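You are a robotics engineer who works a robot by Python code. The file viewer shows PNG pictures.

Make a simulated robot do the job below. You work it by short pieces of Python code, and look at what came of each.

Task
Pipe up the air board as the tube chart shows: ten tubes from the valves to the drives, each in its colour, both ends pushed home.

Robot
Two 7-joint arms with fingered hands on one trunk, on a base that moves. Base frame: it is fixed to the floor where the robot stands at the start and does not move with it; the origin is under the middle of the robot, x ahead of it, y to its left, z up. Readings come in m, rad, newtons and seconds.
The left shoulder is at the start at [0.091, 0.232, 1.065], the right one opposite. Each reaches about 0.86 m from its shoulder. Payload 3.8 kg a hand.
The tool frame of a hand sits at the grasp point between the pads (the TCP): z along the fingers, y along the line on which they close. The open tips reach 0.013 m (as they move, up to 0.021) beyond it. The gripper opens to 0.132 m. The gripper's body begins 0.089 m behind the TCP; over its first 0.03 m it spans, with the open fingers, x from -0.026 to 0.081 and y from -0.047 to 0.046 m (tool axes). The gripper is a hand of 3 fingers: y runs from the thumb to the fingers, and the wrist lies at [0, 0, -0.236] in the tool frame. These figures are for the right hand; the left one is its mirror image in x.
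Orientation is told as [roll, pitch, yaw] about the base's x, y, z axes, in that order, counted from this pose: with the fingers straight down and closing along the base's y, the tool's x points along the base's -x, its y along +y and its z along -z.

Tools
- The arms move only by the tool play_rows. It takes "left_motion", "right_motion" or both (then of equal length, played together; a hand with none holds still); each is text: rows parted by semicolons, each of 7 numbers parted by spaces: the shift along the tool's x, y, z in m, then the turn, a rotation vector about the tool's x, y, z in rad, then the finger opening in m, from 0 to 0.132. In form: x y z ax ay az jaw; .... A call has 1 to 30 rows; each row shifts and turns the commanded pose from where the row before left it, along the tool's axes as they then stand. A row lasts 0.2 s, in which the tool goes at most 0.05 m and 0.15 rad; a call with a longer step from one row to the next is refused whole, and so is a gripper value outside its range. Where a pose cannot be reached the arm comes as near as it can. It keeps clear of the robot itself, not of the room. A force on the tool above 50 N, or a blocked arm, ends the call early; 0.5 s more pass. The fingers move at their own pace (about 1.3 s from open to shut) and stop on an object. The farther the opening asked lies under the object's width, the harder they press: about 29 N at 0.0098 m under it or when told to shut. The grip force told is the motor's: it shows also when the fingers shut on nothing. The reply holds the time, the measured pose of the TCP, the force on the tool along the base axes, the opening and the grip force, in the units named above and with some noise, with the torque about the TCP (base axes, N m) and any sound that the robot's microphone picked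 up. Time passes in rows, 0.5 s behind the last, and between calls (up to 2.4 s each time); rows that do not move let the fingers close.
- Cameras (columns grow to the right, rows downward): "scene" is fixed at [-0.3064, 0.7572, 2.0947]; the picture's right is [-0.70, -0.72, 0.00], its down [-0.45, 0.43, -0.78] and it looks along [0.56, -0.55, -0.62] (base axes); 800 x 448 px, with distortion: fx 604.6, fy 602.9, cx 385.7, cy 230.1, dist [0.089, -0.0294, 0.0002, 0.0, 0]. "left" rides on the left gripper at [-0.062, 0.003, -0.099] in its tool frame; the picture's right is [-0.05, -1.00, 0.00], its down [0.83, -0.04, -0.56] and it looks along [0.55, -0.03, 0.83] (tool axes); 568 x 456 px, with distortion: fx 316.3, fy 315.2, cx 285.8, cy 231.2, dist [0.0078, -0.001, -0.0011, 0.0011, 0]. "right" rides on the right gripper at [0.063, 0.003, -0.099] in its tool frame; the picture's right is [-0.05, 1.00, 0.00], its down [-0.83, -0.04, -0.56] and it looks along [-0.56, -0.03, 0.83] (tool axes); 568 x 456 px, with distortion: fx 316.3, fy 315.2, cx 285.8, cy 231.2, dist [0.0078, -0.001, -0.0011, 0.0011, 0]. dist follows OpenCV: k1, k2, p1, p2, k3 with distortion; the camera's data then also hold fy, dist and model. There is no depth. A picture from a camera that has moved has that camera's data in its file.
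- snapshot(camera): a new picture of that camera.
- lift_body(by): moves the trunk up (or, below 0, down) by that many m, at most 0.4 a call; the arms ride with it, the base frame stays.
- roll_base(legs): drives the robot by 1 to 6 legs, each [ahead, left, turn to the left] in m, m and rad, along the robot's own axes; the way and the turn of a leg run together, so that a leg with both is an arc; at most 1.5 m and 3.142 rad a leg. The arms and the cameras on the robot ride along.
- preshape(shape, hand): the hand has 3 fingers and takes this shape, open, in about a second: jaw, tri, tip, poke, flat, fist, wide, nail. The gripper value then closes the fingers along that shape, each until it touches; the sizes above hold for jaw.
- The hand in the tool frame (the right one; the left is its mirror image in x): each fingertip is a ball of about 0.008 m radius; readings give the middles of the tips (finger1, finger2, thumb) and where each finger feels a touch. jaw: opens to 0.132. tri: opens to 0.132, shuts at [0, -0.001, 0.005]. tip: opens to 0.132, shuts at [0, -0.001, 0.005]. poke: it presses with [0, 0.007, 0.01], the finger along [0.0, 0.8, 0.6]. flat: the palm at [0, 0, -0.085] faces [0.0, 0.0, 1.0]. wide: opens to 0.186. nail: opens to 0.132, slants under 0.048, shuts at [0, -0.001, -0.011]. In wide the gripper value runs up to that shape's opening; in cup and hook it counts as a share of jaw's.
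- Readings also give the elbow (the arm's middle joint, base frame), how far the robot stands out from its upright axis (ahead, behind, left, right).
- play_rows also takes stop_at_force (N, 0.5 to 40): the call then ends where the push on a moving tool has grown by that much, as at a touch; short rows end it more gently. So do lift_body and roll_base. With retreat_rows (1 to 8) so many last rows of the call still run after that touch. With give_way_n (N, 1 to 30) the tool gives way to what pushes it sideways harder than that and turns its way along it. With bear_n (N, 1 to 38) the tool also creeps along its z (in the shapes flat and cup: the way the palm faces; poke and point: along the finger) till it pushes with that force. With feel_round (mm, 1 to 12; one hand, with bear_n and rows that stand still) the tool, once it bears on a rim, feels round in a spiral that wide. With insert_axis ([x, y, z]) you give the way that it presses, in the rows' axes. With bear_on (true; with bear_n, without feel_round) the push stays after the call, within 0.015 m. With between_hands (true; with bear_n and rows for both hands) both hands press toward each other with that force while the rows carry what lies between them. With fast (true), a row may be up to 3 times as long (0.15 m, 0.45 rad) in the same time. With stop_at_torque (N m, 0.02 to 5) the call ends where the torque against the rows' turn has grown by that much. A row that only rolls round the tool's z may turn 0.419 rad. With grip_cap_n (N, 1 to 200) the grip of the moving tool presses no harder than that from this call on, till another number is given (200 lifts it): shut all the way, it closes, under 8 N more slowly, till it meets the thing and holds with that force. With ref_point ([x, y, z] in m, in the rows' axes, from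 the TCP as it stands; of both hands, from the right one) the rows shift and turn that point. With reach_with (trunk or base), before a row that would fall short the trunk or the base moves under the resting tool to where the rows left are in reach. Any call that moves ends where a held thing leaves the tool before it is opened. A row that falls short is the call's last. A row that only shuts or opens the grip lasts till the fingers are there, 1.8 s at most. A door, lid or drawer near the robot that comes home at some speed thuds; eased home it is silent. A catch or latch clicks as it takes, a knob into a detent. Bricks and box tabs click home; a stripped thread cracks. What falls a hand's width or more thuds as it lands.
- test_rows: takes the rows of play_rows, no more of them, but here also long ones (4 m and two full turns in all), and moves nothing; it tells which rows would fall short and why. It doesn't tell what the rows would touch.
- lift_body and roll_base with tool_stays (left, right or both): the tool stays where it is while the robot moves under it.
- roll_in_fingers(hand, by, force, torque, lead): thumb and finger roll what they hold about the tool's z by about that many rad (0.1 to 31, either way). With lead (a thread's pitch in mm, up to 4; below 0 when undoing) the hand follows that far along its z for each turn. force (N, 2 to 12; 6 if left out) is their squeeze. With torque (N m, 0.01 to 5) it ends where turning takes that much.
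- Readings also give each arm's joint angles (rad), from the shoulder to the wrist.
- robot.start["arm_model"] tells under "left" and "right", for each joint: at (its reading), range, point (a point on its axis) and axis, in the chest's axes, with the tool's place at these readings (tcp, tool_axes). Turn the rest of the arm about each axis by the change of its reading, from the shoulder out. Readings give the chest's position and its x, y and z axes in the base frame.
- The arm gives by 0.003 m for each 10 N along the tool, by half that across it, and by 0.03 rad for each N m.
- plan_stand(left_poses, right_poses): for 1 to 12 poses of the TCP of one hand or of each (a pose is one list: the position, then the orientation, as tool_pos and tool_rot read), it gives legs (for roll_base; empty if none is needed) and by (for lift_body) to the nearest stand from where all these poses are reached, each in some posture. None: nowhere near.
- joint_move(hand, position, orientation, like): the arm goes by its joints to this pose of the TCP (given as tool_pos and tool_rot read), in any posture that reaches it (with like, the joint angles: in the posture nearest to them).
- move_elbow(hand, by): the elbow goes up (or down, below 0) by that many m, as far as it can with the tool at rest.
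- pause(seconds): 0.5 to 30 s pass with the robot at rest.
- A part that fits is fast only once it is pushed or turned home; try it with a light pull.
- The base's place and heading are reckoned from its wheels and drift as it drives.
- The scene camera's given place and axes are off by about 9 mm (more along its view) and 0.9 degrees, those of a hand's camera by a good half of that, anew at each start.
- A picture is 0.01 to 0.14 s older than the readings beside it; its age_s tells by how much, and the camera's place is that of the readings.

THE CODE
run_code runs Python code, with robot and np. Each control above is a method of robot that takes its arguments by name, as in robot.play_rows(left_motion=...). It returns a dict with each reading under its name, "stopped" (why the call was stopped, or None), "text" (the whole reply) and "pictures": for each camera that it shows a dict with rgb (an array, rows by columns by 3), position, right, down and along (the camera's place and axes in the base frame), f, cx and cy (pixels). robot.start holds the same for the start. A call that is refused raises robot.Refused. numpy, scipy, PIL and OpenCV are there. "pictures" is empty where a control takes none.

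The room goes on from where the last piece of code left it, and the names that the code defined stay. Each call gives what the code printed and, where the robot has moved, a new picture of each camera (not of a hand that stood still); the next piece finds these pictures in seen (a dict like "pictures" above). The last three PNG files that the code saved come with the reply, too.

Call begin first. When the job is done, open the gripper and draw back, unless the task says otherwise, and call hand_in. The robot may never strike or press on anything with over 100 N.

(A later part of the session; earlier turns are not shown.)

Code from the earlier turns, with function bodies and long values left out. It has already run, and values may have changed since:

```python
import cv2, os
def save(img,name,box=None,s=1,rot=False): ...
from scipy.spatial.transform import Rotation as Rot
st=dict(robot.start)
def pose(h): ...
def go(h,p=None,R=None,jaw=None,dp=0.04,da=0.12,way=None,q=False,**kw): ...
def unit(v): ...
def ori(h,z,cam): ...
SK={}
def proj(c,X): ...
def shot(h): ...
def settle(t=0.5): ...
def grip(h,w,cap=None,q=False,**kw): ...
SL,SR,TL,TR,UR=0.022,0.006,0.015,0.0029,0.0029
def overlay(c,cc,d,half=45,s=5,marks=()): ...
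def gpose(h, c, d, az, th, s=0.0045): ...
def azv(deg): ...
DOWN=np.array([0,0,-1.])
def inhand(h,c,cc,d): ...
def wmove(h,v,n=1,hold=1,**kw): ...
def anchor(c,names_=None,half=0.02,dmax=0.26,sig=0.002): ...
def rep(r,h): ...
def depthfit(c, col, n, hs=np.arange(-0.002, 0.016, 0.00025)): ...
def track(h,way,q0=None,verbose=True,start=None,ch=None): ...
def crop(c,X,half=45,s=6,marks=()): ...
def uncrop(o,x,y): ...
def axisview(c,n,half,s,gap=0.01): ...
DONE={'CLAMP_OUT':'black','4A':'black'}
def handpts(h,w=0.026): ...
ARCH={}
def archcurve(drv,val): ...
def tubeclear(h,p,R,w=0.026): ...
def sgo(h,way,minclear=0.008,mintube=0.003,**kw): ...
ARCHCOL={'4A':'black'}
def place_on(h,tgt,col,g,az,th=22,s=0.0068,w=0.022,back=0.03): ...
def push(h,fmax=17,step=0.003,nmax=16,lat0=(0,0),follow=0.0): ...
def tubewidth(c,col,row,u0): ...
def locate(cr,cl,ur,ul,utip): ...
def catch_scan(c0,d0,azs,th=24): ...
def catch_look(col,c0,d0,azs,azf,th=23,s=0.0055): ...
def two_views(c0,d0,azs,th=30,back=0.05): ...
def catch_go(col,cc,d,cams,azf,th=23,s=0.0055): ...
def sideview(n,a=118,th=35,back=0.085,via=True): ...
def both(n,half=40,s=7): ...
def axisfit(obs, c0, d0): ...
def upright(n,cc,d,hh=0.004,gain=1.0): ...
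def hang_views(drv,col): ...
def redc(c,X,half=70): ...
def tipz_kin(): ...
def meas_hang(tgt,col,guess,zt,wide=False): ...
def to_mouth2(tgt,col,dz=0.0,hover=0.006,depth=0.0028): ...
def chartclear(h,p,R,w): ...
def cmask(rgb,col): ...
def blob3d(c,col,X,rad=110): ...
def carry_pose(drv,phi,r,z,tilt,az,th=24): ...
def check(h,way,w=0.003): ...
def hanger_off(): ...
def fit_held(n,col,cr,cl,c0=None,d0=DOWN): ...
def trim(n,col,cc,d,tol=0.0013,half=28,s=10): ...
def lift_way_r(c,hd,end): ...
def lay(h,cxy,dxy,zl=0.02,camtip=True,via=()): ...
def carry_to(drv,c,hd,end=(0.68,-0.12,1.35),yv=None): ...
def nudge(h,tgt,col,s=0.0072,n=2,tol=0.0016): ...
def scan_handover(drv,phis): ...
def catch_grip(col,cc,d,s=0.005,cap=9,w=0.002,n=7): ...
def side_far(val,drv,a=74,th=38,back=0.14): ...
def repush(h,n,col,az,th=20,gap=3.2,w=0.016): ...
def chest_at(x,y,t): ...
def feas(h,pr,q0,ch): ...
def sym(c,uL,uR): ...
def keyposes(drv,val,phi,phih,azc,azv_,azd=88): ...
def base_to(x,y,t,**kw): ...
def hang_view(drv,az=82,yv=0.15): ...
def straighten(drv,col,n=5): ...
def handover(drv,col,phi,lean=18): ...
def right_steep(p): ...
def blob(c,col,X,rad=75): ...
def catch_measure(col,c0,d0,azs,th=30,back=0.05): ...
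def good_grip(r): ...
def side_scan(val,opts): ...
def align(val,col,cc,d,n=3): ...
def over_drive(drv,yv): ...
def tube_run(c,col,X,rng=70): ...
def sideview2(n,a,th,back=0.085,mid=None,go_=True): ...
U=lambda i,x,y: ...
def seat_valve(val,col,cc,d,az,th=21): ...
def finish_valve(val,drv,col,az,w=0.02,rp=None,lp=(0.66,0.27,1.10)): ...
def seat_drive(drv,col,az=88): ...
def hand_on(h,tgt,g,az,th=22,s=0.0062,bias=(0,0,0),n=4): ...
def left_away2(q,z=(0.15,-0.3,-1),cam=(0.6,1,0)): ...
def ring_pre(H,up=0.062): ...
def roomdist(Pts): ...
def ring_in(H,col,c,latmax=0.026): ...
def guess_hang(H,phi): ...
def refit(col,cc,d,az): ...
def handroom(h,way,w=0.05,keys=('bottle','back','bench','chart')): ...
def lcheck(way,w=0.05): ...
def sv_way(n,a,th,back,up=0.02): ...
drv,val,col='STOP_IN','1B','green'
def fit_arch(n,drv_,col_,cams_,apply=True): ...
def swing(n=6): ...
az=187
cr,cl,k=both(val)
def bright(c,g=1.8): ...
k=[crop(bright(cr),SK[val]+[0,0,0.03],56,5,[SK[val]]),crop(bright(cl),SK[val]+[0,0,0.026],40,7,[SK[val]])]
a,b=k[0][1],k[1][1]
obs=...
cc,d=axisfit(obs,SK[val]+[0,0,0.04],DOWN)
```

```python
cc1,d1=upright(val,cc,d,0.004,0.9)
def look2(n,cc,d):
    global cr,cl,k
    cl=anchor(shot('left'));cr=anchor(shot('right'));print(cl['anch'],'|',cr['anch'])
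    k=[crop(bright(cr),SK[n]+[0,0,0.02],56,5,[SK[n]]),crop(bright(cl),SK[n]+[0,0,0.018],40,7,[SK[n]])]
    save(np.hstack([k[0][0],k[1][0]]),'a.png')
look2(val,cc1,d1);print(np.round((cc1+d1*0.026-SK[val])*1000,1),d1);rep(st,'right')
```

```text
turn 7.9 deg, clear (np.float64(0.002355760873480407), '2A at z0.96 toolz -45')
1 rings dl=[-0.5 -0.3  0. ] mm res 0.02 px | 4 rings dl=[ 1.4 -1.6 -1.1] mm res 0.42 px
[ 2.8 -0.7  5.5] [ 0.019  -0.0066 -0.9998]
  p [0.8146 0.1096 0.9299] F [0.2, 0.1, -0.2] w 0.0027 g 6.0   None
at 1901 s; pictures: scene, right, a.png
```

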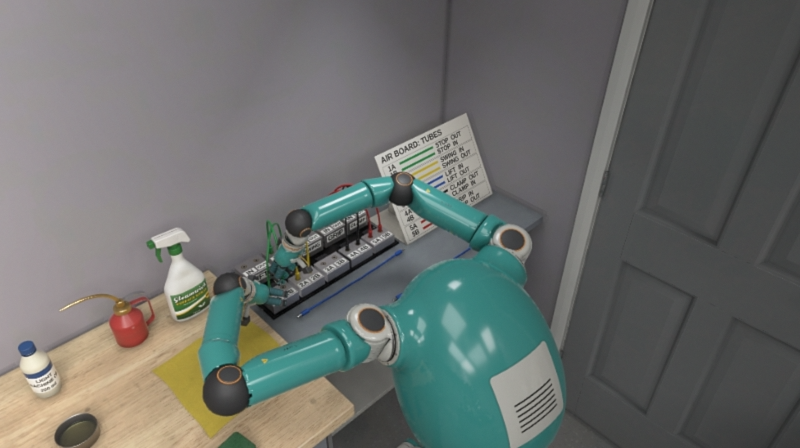

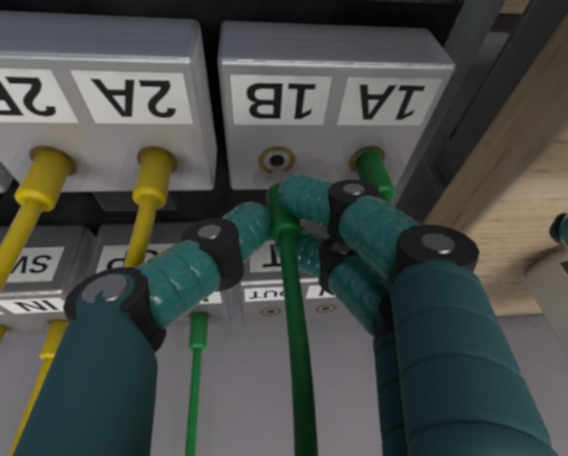

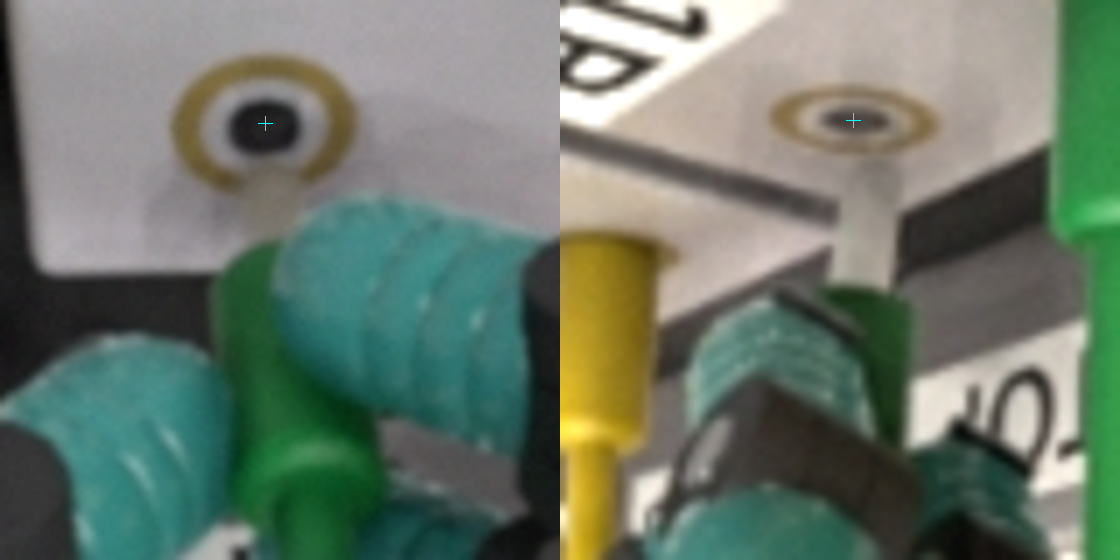

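```python
a,b=k[0][1],k[1][1]
obs=[(cr,uncrop(a,271,189),0.026),(cr,uncrop(a,308,503),-0.011),(cl,uncrop(b,311,168),0.026),(cl,uncrop(b,302,284),None)]
cc,d=axisfit(obs,SK[val]+[0,0,0.03],DOWN);print('tip',np.round((cc+d*0.026-SK[val])*1000,1),d,inhand('right',cr,cc,d))
save(np.hstack([overlay(bright(cr),cc,d,70,4,[SK[val]]),overlay(bright(cl),cc,d,56,5,[SK[val]])]),'b.png')
```

```text
res [ 0.  -0.4 -0.   0.1 -0.2  0.4  0.1]
tip [2.5 0.1 5.3] [ 0.0579 -0.0019 -0.9983] (array([0.0002, 0.0031, 0.0071]), array([ 0.2959, -0.0723,  0.9525]))
at 1901 s; pictures: b.png
```

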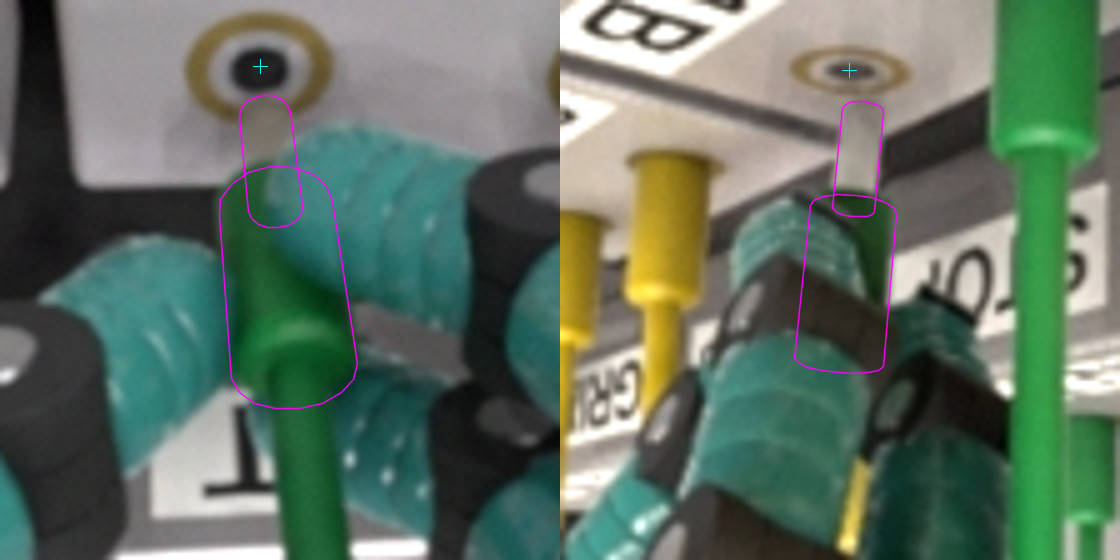

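```python
p,R=pose('right');ax=np.cross(d,DOWN);Q=Rot.from_rotvec(unit(ax)*np.radians(2.2)).as_matrix();tip=cc+d*0.026;p2=SK[val]+[0,0,0.0022]+Q@(p-tip)
go('right',p2,Q@R,dp=0.003,da=0.02,q=True);settle()
p3,R3=pose('right');Q=R3@R.T;cc1,d1=p3+Q@(cc-p),Q@d
look2(val,cc1,d1);print(np.round((cc1+d1*0.026-SK[val])*1000,1),d1);rep(st,'right')
```

```text
0 rings dl=[0. 0. 0.] mm res 0.00 px | 2 rings dl=[ 1.  -2.2  0.4] mm res 0.11 px
[-2.4  0.9  1.9] [ 0.0157 -0.0011 -0.9999]
  p [0.8112 0.1103 0.9267] F [0.4, 1.1, 0.1] w 0.0027 g 5.9   None
at 1902 s; pictures: scene, right, a.png
```

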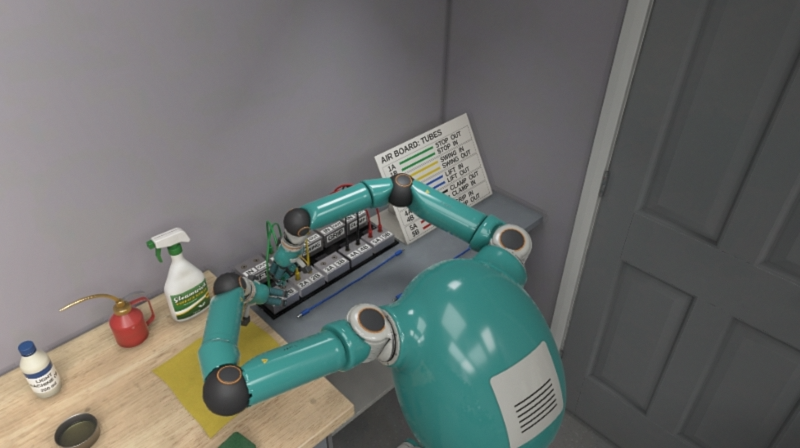

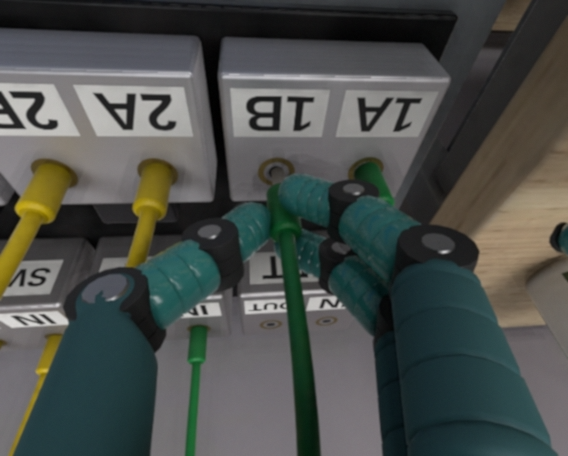

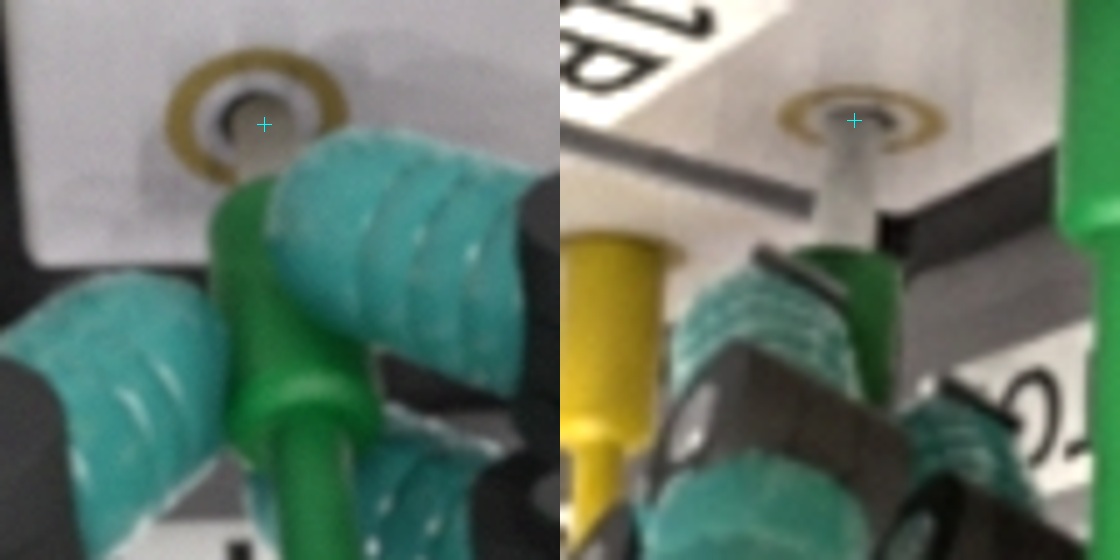

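```python
wmove('right',[0.0009,-0.0005,-0.0015],1,2)
sn=push('right',fmax=17,nmax=10);print(sn)
look2(val,cc1,d1)
```

```text
push -2:1N, -3:3N, -5:6N, -9:6N, -8:9N, -9:13N, -10:16N, -13:18N, -16:18N, -16:21N snap | side [1.5 1. ] w 5.8
True
0 rings dl=[0. 0. 0.] mm res 0.00 px | 2 rings dl=[ 1.  -2.8 -0.8] mm res 0.17 px
at 1912 s; pictures: scene, right, a.png
```

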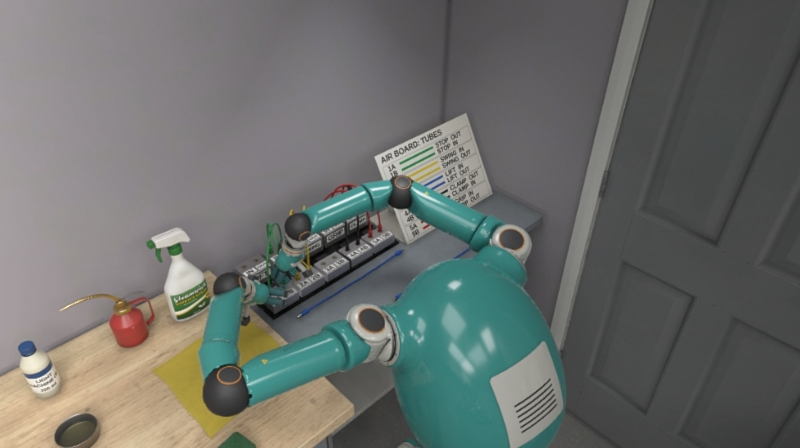

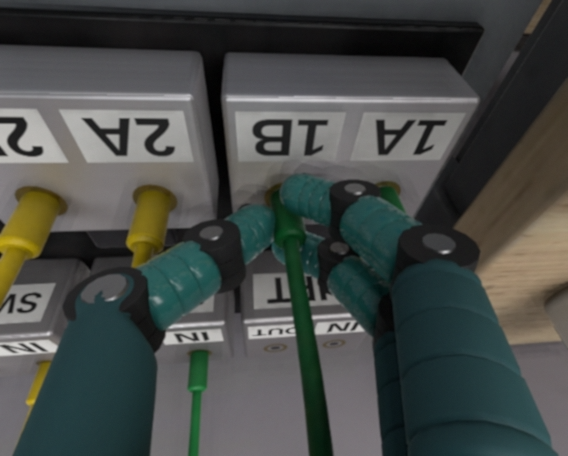

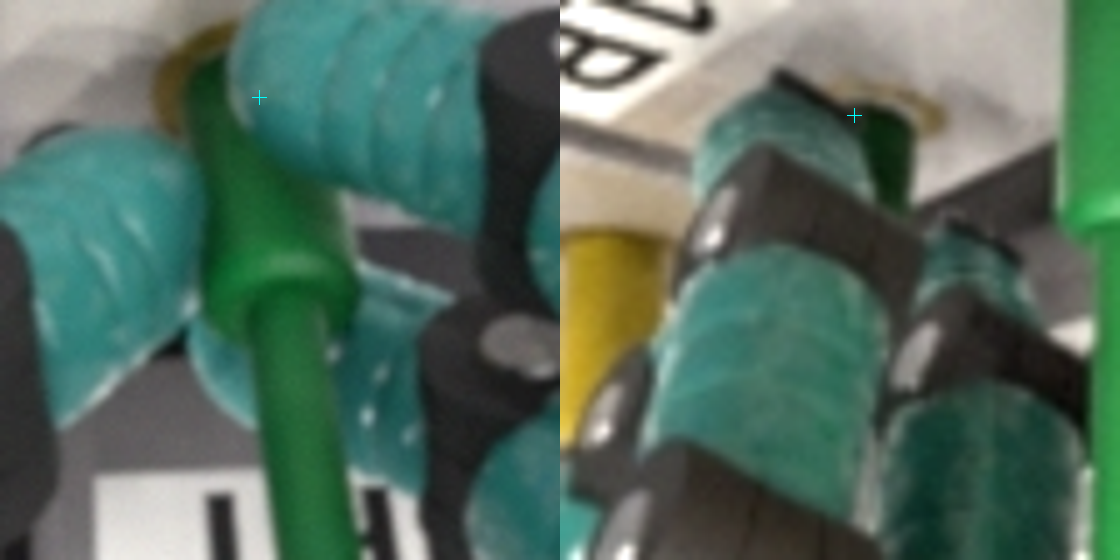

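```python
grip('right',0.017,q=True);p,R=pose('right')
go('right',way=[(p+azv(az)*0.02+[0,0,0.008],R),(p+azv(az)*0.045+[0,0,0.014],R)],dp=0.01,q=True);settle()
cl=anchor(shot('left'));cr=anchor(shot('right'));print(cl['anch'],'|',cr['anch'])
for n in ('1A','1B','2A'): print(n,[round(depthfit(c_,DONE.get(n,col),n)[0],1) for c_ in (cl,cr)])
save(np.hstack([crop(bright(cl,1.5),SK['1B']+[0,0,0.01],70,6)[0]]),'a.png')
```

```text
0 rings dl=[0. 0. 0.] mm res 0.00 px | 1 rings dl=[ 0.5 -1.9  0.3] mm res 0.04 px
1A [np.float64(0.7), np.float64(23.5)]
1B [np.float64(2.0), np.float64(2.1)]
2A [np.float64(-0.0), np.float64(13.8)]
at 1916 s; pictures: scene, right, a.png
```

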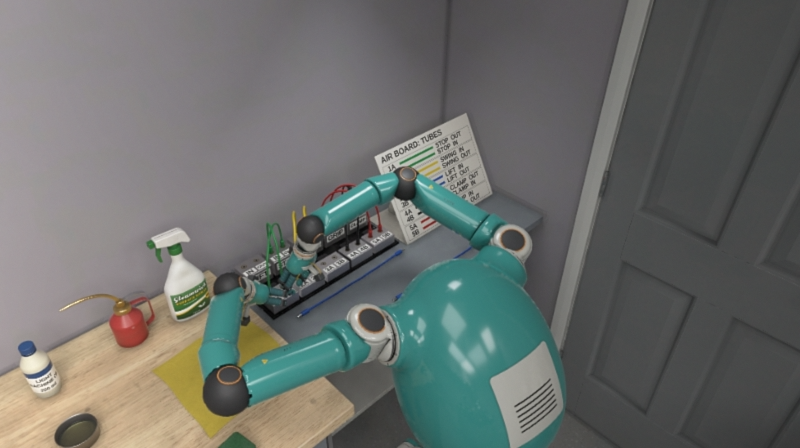

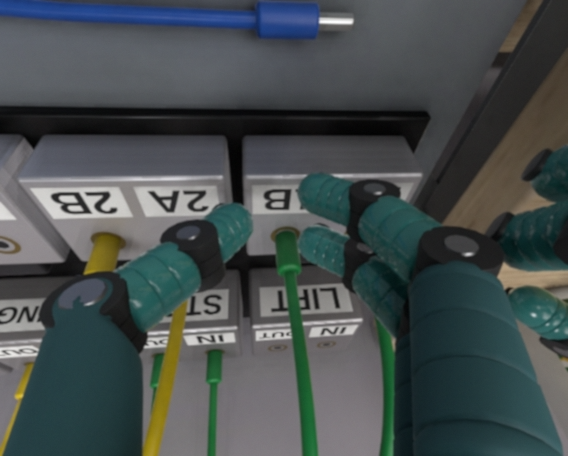

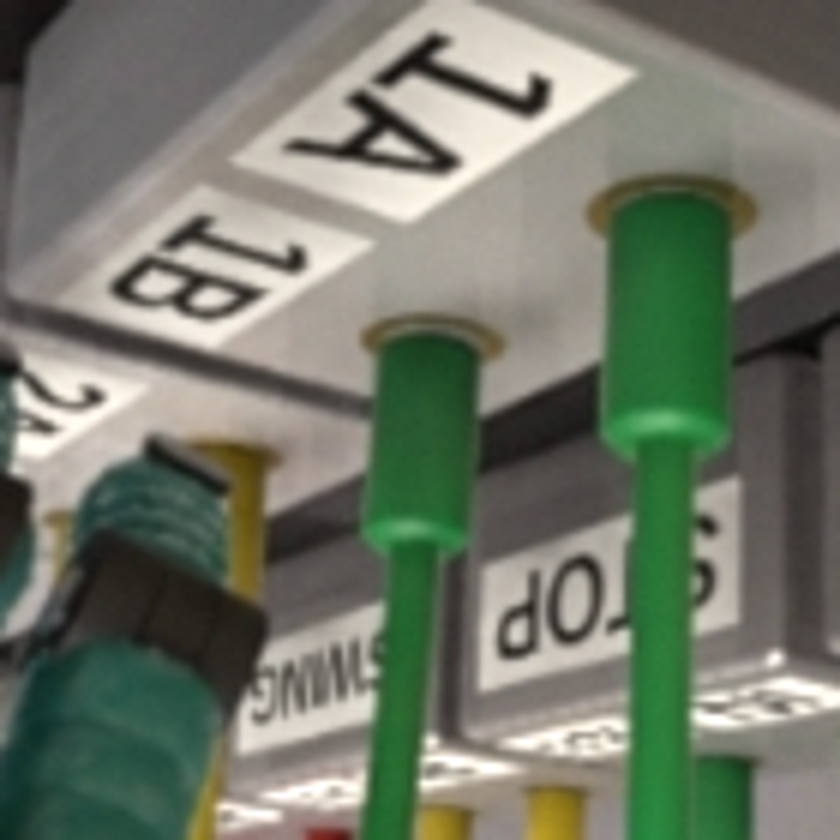

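```python
im,g=place_on('right',val,col,2.0,az,th=22,s=0.0085,w=0.016,back=0.012);save(im,'c.png')
r=grip('right',0.001,cap=12,q=True);r=grip('right',0.001,q=True);rep(r,'right');print(r['right_fingertips'])
sn=push('right',fmax=17,nmax=8)
grip('right',0.017,q=True);p,R=pose('right')
go('right',way=[(p+azv(az)*0.02+[0,0,0.008],R),(p+azv(az)*0.045+[0,0,0.014],R)],dp=0.01,q=True);settle()
cl2=anchor(shot('left'))
for n in ('1A','1B'): print(n,round(depthfit(cl2,DONE.get(n,col),n)[0],1))
save(np.hstack([crop(bright(c_,1.5),SK['1B']+[0,0.02,0.008],45,6)[0] for c_ in (cl,cl2)]),'a.png')
```

```text
hand error [ 1.8  1.7 -0.3] gap 1.9 [-0.0053 -0.0013 -1.    ] 2 rings dl=[ 2.1 -1.2  0.6] mm res 0.48 px
  p [0.8154 0.1112 0.9162] F [-0.05, -1.53, 0.57] w 0.0001 g 7.1   [[0.008, 0.0083, 0.0058], None, [-0.0005, -0.0022, 0.0036]]
[[0.0117, 0.0126, 0.0051], [-0.0121, 0.0014, 0.0044], [-0.0001, -0.0099, 0.0042]]
 push -1:4N, -2:9N, -4:12N, -3:15N, -5:17N, -7:21N | side [ 0.4 -1.5] w 1.6
1A 0.9
1B 0.6
at 1933 s; pictures: scene, right, c.png, a.png
```

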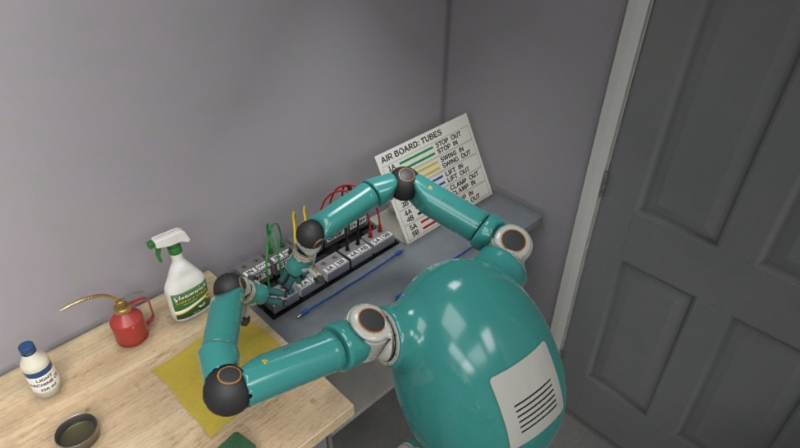

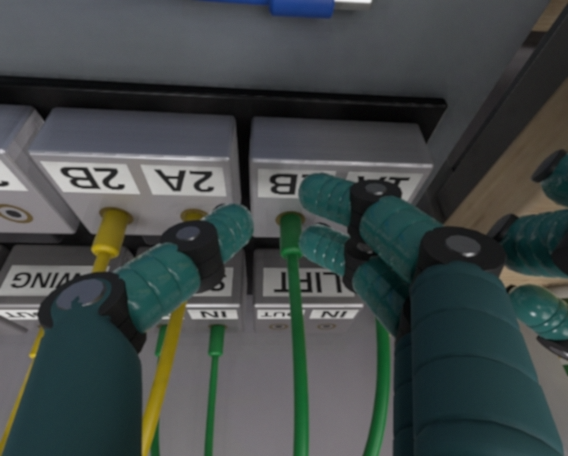

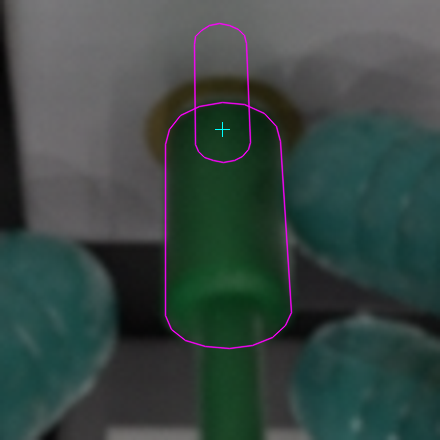

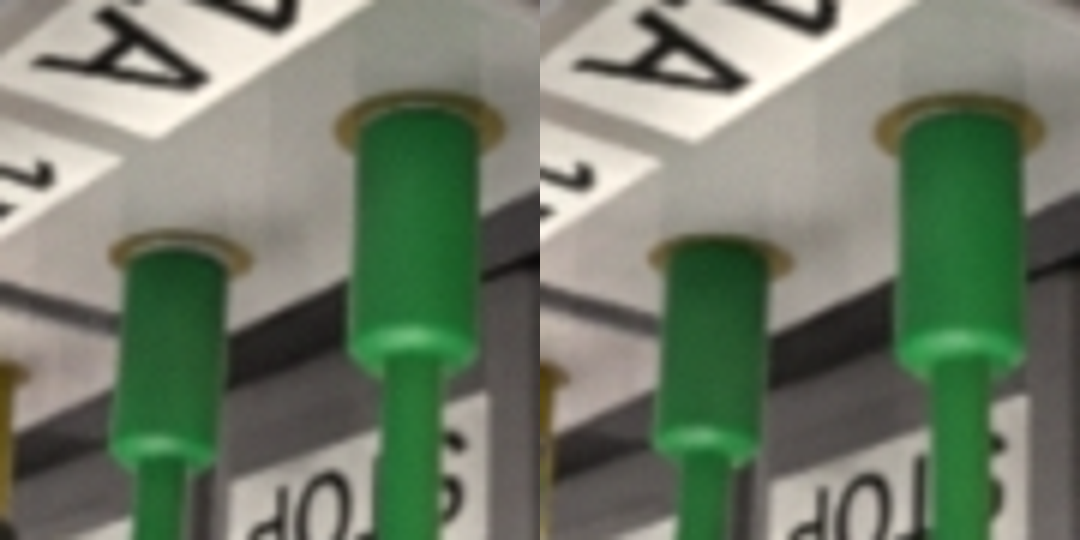

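```python
DONE[val]=col;ARCH[val]=archcurve(drv,val);ARCHCOL[val]=col
def own_off(v):
    class C:
        def __enter__(s): s.a=ARCH.pop(v)
        def __exit__(s,*a): ARCH[v]=s.a
    return C()
with own_off('1A'):
    for a in (140,150,160,170,180,190):
        pg,Rg=gpose('right',SK['1A']+[0,0,0.012],DOWN,azv(a),np.radians(22),0.0085);way=[(pg+azv(a)*0.05+[0,0,0.015],Rg),(pg,Rg)]
        m_,e_,q_,cl_=track('right',way,verbose=False);print(a,'m %.2f e %.3f'%(m_,e_),cl_,tubeclear('right',pg,Rg,0.016))
```

```text
140 m 0.00 e 0.038 (np.float64(0.07686444395330201), 'cam-bench') (np.float64(0.019283868450876082), '1B at z0.91 toolz 4')
150 m 0.00 e 0.005 (np.float64(0.07326688754746301), 'cam-bench') (np.float64(0.01589691681526101), '1B at z0.92 toolz -7')
160 m 0.22 e 0.000 (np.float64(0.07751265919208111), 'cam-bench') (np.float64(0.011191479720679763), '1B at z0.93 toolz -17')
170 m 0.32 e 0.000 (np.float64(0.08480996713973794), 'cam-bench') (np.float64(0.005465253767339012), '1B at z0.94 toolz -24')
180 m 0.39 e 0.000 (np.float64(0.09167987784024947), 'hand-valves') (np.float64(-0.0009010104396488918), '1B at z0.95 toolz -31')
190 m 0.46 e 0.000 (np.float64(0.09149055672521503), 'cam-valves') (np.float64(-0.007709997125460242), '1B at z0.95 toolz -31')
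at 1933 s; pictures: none, as the robot has not moved
```

```python
p,R=pose('left');sgo('left',[(p+[-0.025,0.025,0.06],R),(np.array((0.66,0.30,1.10)),ori('left',[0.2,-0.25,-1],azv(105)))],jaw=0.06,minclear=0.02)
az=172
pg,Rg=gpose('right',SK['1A']+[0,0,0.012],DOWN,azv(az),np.radians(22),0.0085)
sgo('right',[(pose('right')[0]+[-0.012,0,0.004],pose('right')[1]),(pg+azv(az)*0.055+[0,0,0.015],Rg)],jaw=0.018,dp=0.015)
im,g=place_on('right','1A','green',1.0,az,th=22,s=0.0085,w=0.018,back=0.03)
c=hand_on('right','1A',1.0,az,s=0.0085);save(np.hstack([im,axisview(bright(c),'1A',55,4,0.001)]),'a.png')
```

```text
hand error [1.1 2.5 1. ] gap 1.3 [-0.0133 -0.0088 -0.9999] 3 rings dl=[ 1.1 -0.5  0.4] mm res 0.51 px
 hand error [1.1 2.5 1. ] 3 rings dl=[ 1.1 -0.5  0.4] mm res 0.50 px
 hand error [ 3.2 -0.4 -0.6] 2 rings dl=[ 2.6 -1.1 -0.7] mm res 0.36 px
 hand error [ 0.7 -0.7  0.4] 2 rings dl=[ 2.6 -1.4 -0.2] mm res 0.28 px
at 1946 s; pictures: scene, right, left, a.png
```

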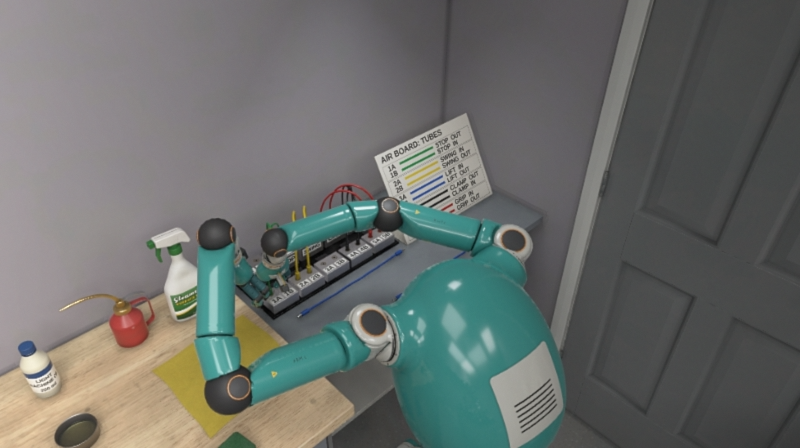

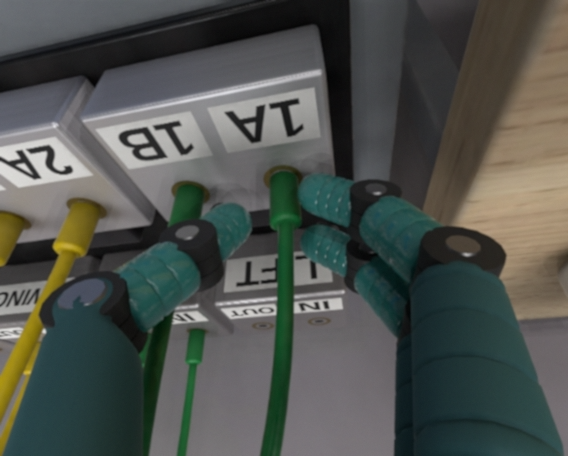

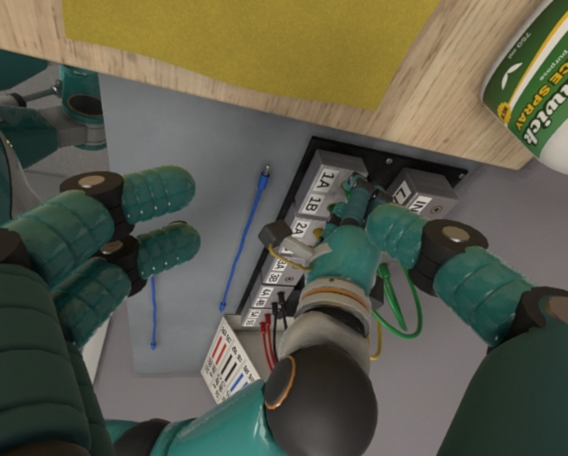

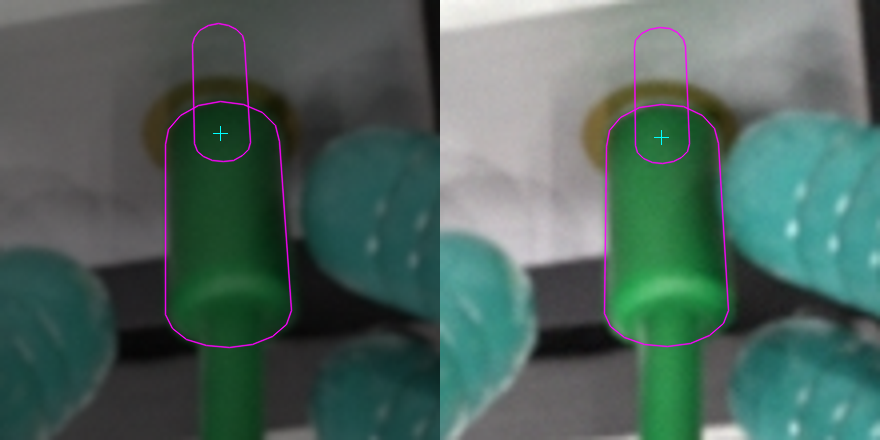

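```python
r=grip('right',0.001,cap=12,q=True);r=grip('right',0.001,q=True);rep(r,'right');print(r['right_fingertips'])
sn=push('right',fmax=17,nmax=8)
grip('right',0.02,q=True);settle();c1=anchor(shot('right'));p,R=pose('right')
go('right',way=[(p+azv(az)*0.02+[0,0,0.008],R),(p+azv(az)*0.045+[0,0,0.014],R)],dp=0.01,q=True);settle()
c=anchor(shot('right'));print(depthfit(c,'green','1A')[0])
save(np.hstack([crop(bright(c_),SK['1A']+[0,0,0.01],45,6)[0] for c_ in (c1,c)]),'a.png')
```

```text
p [0.8129 0.1517 0.9167] F [0.08, -0.96, 0.1] w 0.0001 g 11.1   [[0.0074, 0.0078, 0.008], [-0.0054, 0.0052, 0.0052], [0.0014, -0.0019, 0.0042]]
[[0.0119, 0.0113, 0.0064], [-0.0129, 0.0043, 0.0041], [-0.0001, -0.0084, 0.0039]]
 push -3:4N, -3:8N, -2:11N, -3:16N, -3:19N, -3:23N | side [-3.1 -2.3] w 1.6
0.4872926523898684
at 1957 s; pictures: scene, right, a.png
```

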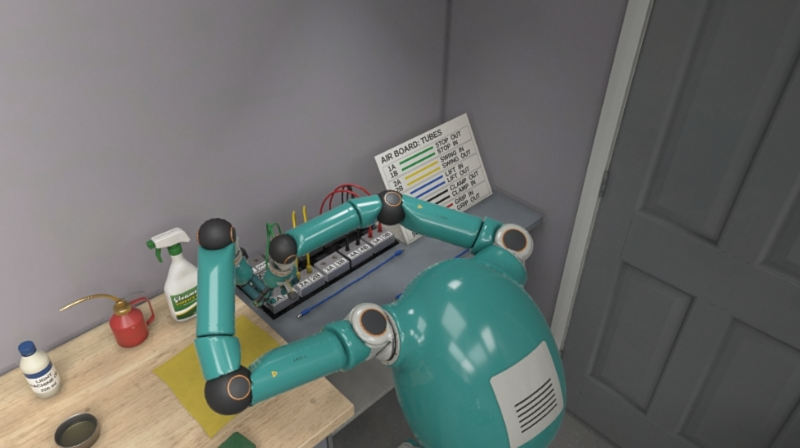

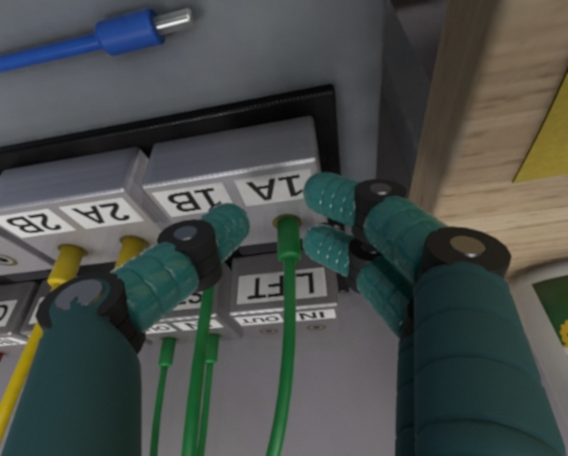

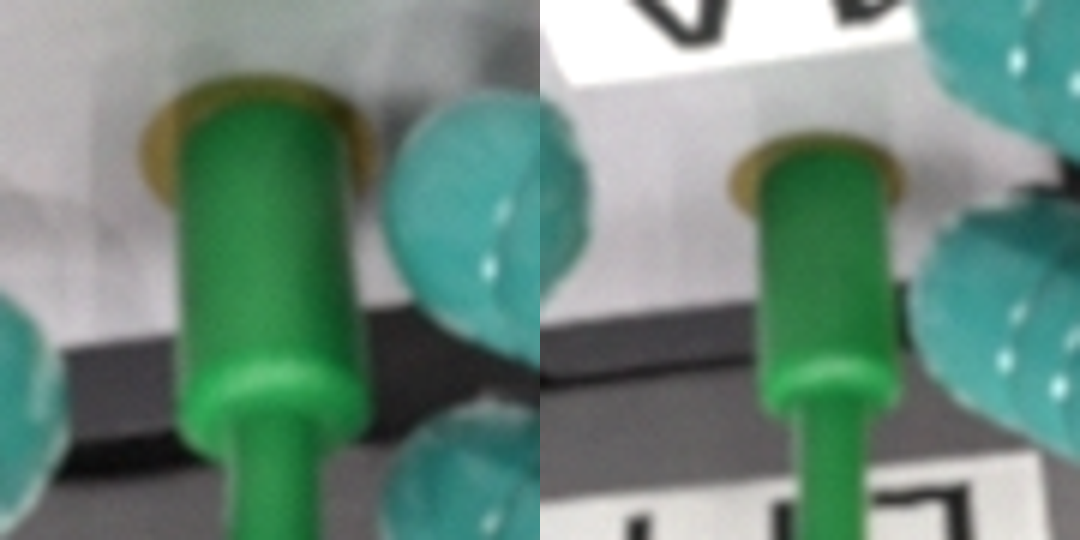

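```python
def insp_pose(y,th=38,back=0.06,up=0.0,a=180):
    pg,Rg=gpose('right',np.array([0.8165,y,0.925]),DOWN,azv(a),np.radians(th));return pg+azv(a)*back+[0,0,up],Rg
p,R=pose('right')
ways=[[(p+[-0.02,-0.01,0.01],R),insp_pose(0.04)],[insp_pose(-0.06)],[insp_pose(-0.15)],[insp_pose(-0.235,a=170)]]
check('right',sum(ways,[]),0.08)
```

```text
track right margin 0.08 err 0.0000 clear 0.092 cam-shelf [ 2.29  1.18 -1.5   2.43  1.19 -1.54  0.31] [ 0.6  -0.5   1.17]
 chart (np.float64(0.0366),) tubes (np.float64(0.031457009886062225), '4B at z0.94 toolz 5') every row is in reach
at 1957 s; pictures: scene
```

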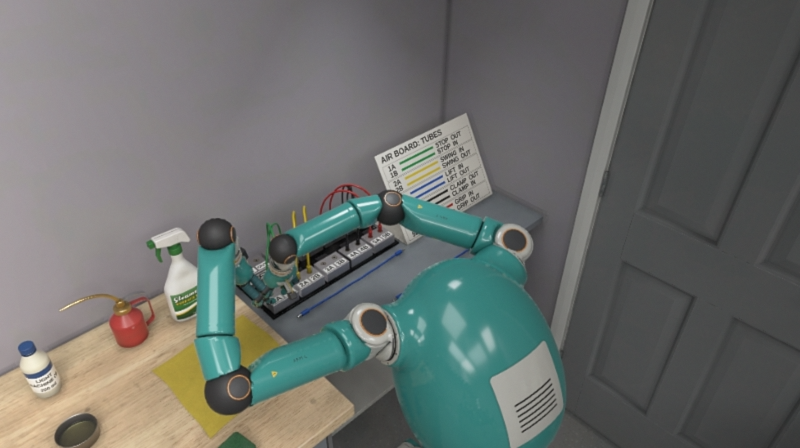

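```python
ways[-1]=[insp_pose(-0.225,a=168)]
INS=[]
for i,w_ in enumerate(ways):
    sgo('right',w_,jaw=(0.02 if i==0 else 0.07),dp=0.02)
    if i==0: grip('right',0.07,q=True)
    settle();INS.append(anchor(shot('right'),dmax=0.3))
def tile(c,n,mm=16,px=200,g=1.6):
    X=SK[n]+[0,0,0.006];dep=(X-c['position'])@np.array(c['along']);u=proj(c,X)[0];h=mm*1e-3*316/dep
    M=np.array([[px/(2*h),0,px/2-u[0]*px/(2*h)],[0,px/(2*h),px/2-u[1]*px/(2*h)]])
    im=cv2.warpAffine(bright(c,g)['rgb'],M,(px,px),flags=cv2.INTER_CUBIC)[::-1,::-1].copy();cv2.putText(im,n,(3,14),0,0.5,(255,255,0),1);return im
rows=[[tile(INS[i],n) for i,n in ((0,'2A'),(0,'2B'),(2,'4A'),(2,'4B'),(3,'5A'),(3,'5B'))],
      [tile(INS[i],n) for i,n in ((0,'STOP_IN'),(0,'STOP_OUT'),(1,'SWING_IN'),(1,'SWING_OUT'),(1,'GRIP_IN'),(1,'GRIP_OUT'))],
      [tile(INS[i],n) for i,n in ((2,'GRIP_IN'),(2,'GRIP_OUT'),(2,'CLAMP_IN'),(2,'CLAMP_OUT'),(3,'CLAMP_IN'),(3,'CLAMP_OUT'))]]
save(np.vstack([np.hstack(r_) for r_ in rows]),'a.png')
save(np.vstack([np.hstack([INS[0]['rgb'],INS[1]['rgb']]),np.hstack([INS[2]['rgb'],INS[3]['rgb']])]),'b.png')
```

```text
at 1966 s; pictures: scene, right, a.png, b.png
```

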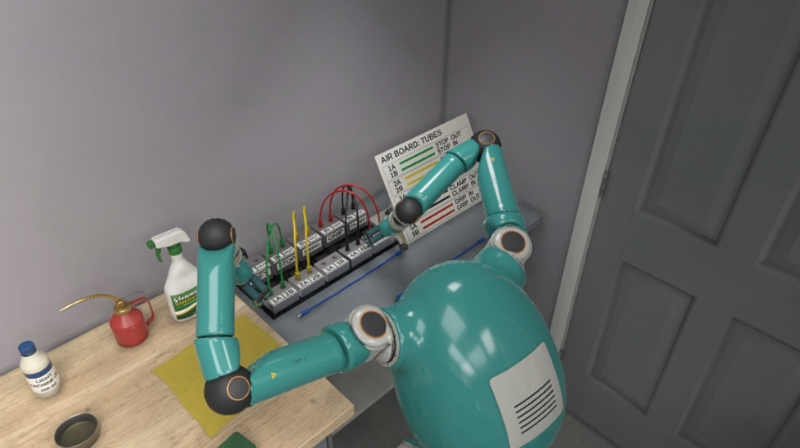

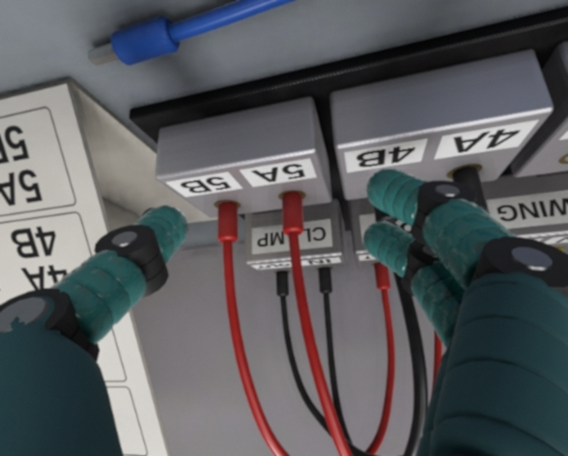

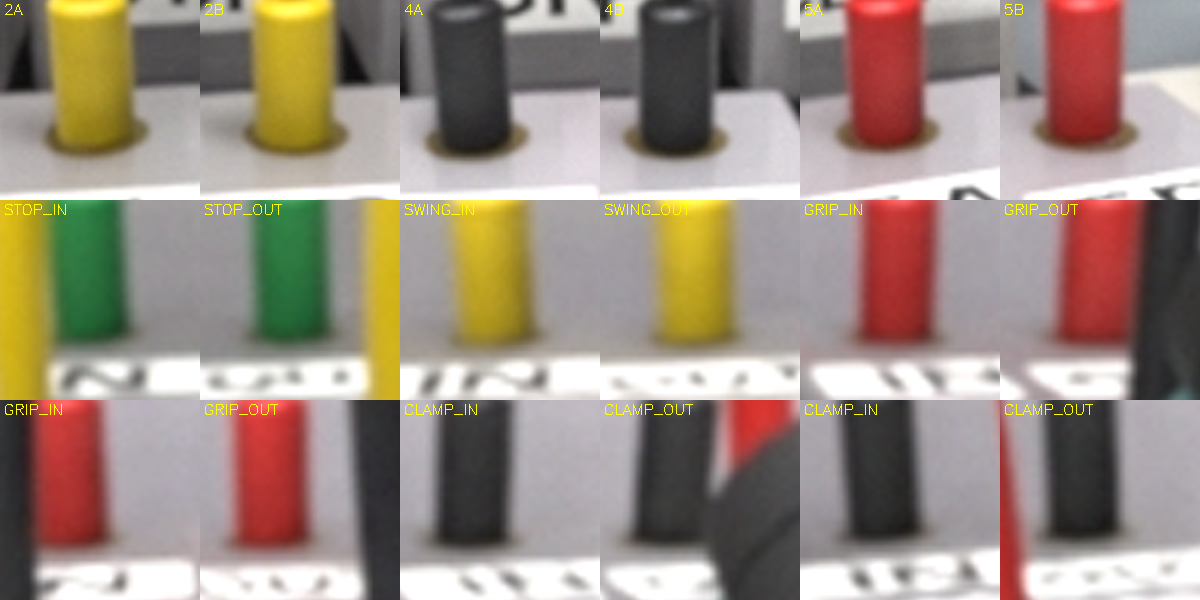

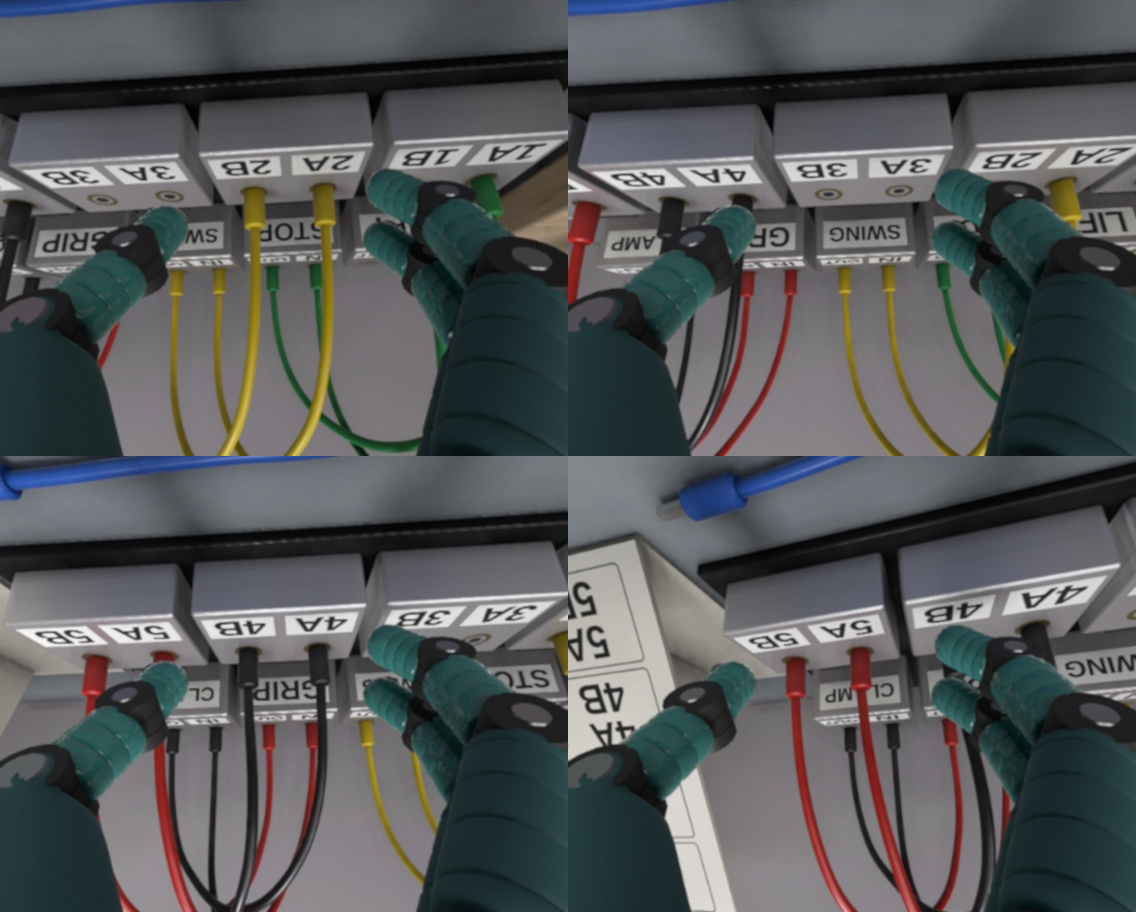

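```python
for i,ns in ((0,('STOP_IN','STOP_OUT','SWING_IN','SWING_OUT')),(1,('STOP_OUT','SWING_IN','SWING_OUT','GRIP_IN','GRIP_OUT')),(2,('SWING_OUT','GRIP_IN','GRIP_OUT','CLAMP_IN')),(3,('GRIP_OUT','CLAMP_IN','CLAMP_OUT'))):
    print(i,INS[i]['anch'],[(n,round(float(depthfit(INS[i],DONE[n],n)[0]),1)) for n in ns])
```

```text
0 2 rings dl=[-0.2 -2.2  0.6] mm res 0.09 px [('STOP_IN', 0.6), ('STOP_OUT', 0.6), ('SWING_IN', 0.4), ('SWING_OUT', 0.3)]
1 2 rings dl=[ 0.1 -2.3 -0.2] mm res 0.04 px [('STOP_OUT', 0.3), ('SWING_IN', 0.1), ('SWING_OUT', 0.1), ('GRIP_IN', -0.0), ('GRIP_OUT', -0.3)]
2 0 rings dl=[0. 0. 0.] mm res 0.00 px [('SWING_OUT', -0.3), ('GRIP_IN', -0.5), ('GRIP_OUT', -0.6), ('CLAMP_IN', -1.0)]
3 0 rings dl=[0. 0. 0.] mm res 0.00 px [('GRIP_OUT', 1.4), ('CLAMP_IN', 0.0), ('CLAMP_OUT', 0.2)]
at 1966 s; pictures: none, as the robot has not moved
```

```python
qL=np.array([2.3,1.1,-1.4,1.1,-1.1,1.6,0.0])
def hroom(h,p,R,w=0.03,keys=('bottle','back','bench')):
    A=handpts(h,w);D=roomdist(p+A[:,:3]@R.T);return min((round(float((D[k_]-A[:,3]).min())*1000),k_) for k_ in keys)
for n in ('LIFT_OUT','LIFT_IN'):
  for a in (86,100,112,124,136):
    for th in (16,22):
      pg,Rg=gpose('left',SK[n]+[0,0,0.0245],DOWN,azv(a),np.radians(th),0.0062);pv=pg+azv(a)*0.03+[0,0,0.012];pl=pg-[0,0,0.016]
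      o=[]
      for b in ((0.293,-0.06,-0.078),(0.28,-0.115,0.0)):
          ch=chest_at(*b);o.append([feas('left',(p_,Rg),qL,ch) for p_ in (pv,pl)])
      print(n,a,th,o,hroom('left',pv,Rg),hroom('left',pl,Rg),[round(tubeclear('left',p_,Rg,0.022)[0]*1000) for p_ in (pv,pl)])
```

```text
LIFT_OUT 86 16 [['0.42(fore-bottle 18)', '0.49'], ['0.35', '0.43']] (19, 'back') (21, 'back') [55, 34]
LIFT_OUT 86 22 [['0.45(fore-bottle 4)', '0.52(fore-bottle 18)'], ['0.34', '0.43']] (18, 'back') (21, 'back') [58, 34]
LIFT_OUT 100 16 [['0.49', '0.55'], ['0.44', '0.50']] (30, 'back') (25, 'back') [44, 29]
LIFT_OUT 100 22 [['0.54(fore-bottle 3)', '0.61'], ['0.48(fore-bottle 16)', '0.54']] (25, 'bottle') (26, 'back') [46, 30]
LIFT_OUT 112 16 [['0.54', '0.59'], ['0.50', '0.55']] (41, 'bottle') (31, 'back') [36, 26]
LIFT_OUT 112 22 [['0.61(fore-bottle 12)', '0.67'], ['0.56', '0.62']] (33, 'bottle') (32, 'back') [37, 26]
LIFT_OUT 124 16 [['0.57', '0.62'], ['0.54', '0.59']] (53, 'bottle') (38, 'back') [28, 23]
LIFT_OUT 124 22 [['0.66', '0.71'], ['0.63', '0.68']] (45, 'bottle') (41, 'back') [29, 23]
LIFT_OUT 136 16 [['0.58', '0.64'], ['0.57', '0.62']] (69, 'back') (47, 'back') [19, 17]
LIFT_OUT 136 22 [['0.68', '0.74'], ['0.67', '0.72']] (64, 'bottle') (51, 'back') [19, 17]
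LIFT_IN 86 16 [['0.40(fore-bottle -8)', '0.47(fore-bottle 9)'], ['0.30(cam-bottle -0)', '0.39']] (3, 'bottle') (21, 'back') [77, 67]
LIFT_IN 86 22 [['0.41(fore-bottle -29)', '0.49(fore-bottle -5)'], ['0.27(fore-bottle -10)', '0.39(fore-bottle 10)']] (1, 'bottle') (17, 'bottle') [81, 70]
LIFT_IN 100 16 [['0.47(fore-bottle -12)', '0.53(fore-bottle 13)'], ['0.41(cam-bottle -11)', '0.48(cam-bottle 19)']] (-8, 'bottle') (22, 'bottle') [65, 65]
LIFT_IN 100 22 [['0.51(fore-bottle -31)', '0.58(fore-bottle -8)'], ['0.44(cam-bottle -20)', '0.51(fore-bottle 5)']] (-17, 'bottle') (13, 'bottle') [68, 66]
LIFT_IN 112 16 [['0.52(fore-bottle -5)', '0.58(fore-bottle 15)'], ['0.47(cam-bottle -4)', '0.53']] (-1, 'bottle') (27, 'bottle') [56, 60]
LIFT_IN 112 22 [['0.59(fore-bottle -13)', '0.65(fore-bottle -3)'], ['0.53(cam-bottle -12)', '0.59(fore-bottle 9)']] (-9, 'bottle') (18, 'bottle') [58, 64]
LIFT_IN 124 16 [['0.55(cam-bottle 8)', '0.61'], ['0.52(cam-bottle 8)', '0.58']] (11, 'bottle') (36, 'bottle') [49, 52]
LIFT_IN 124 22 [['0.64(cam-bottle 0)', '0.70(fore-bottle 9)'], ['0.60(cam-bottle 0)', '0.66']] (3, 'bottle') (28, 'bottle') [49, 54]
LIFT_IN 136 16 [['0.57', '0.63'], ['0.56', '0.61']] (28, 'bottle') (47, 'back') [39, 45]
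LIFT_IN 136 22 [['0.68', '0.73'], ['0.65', '0.71']] (23, 'bottle') (42, 'bottle') [38, 45]
at 1966 s; pictures: none, as the robot has not moved
```

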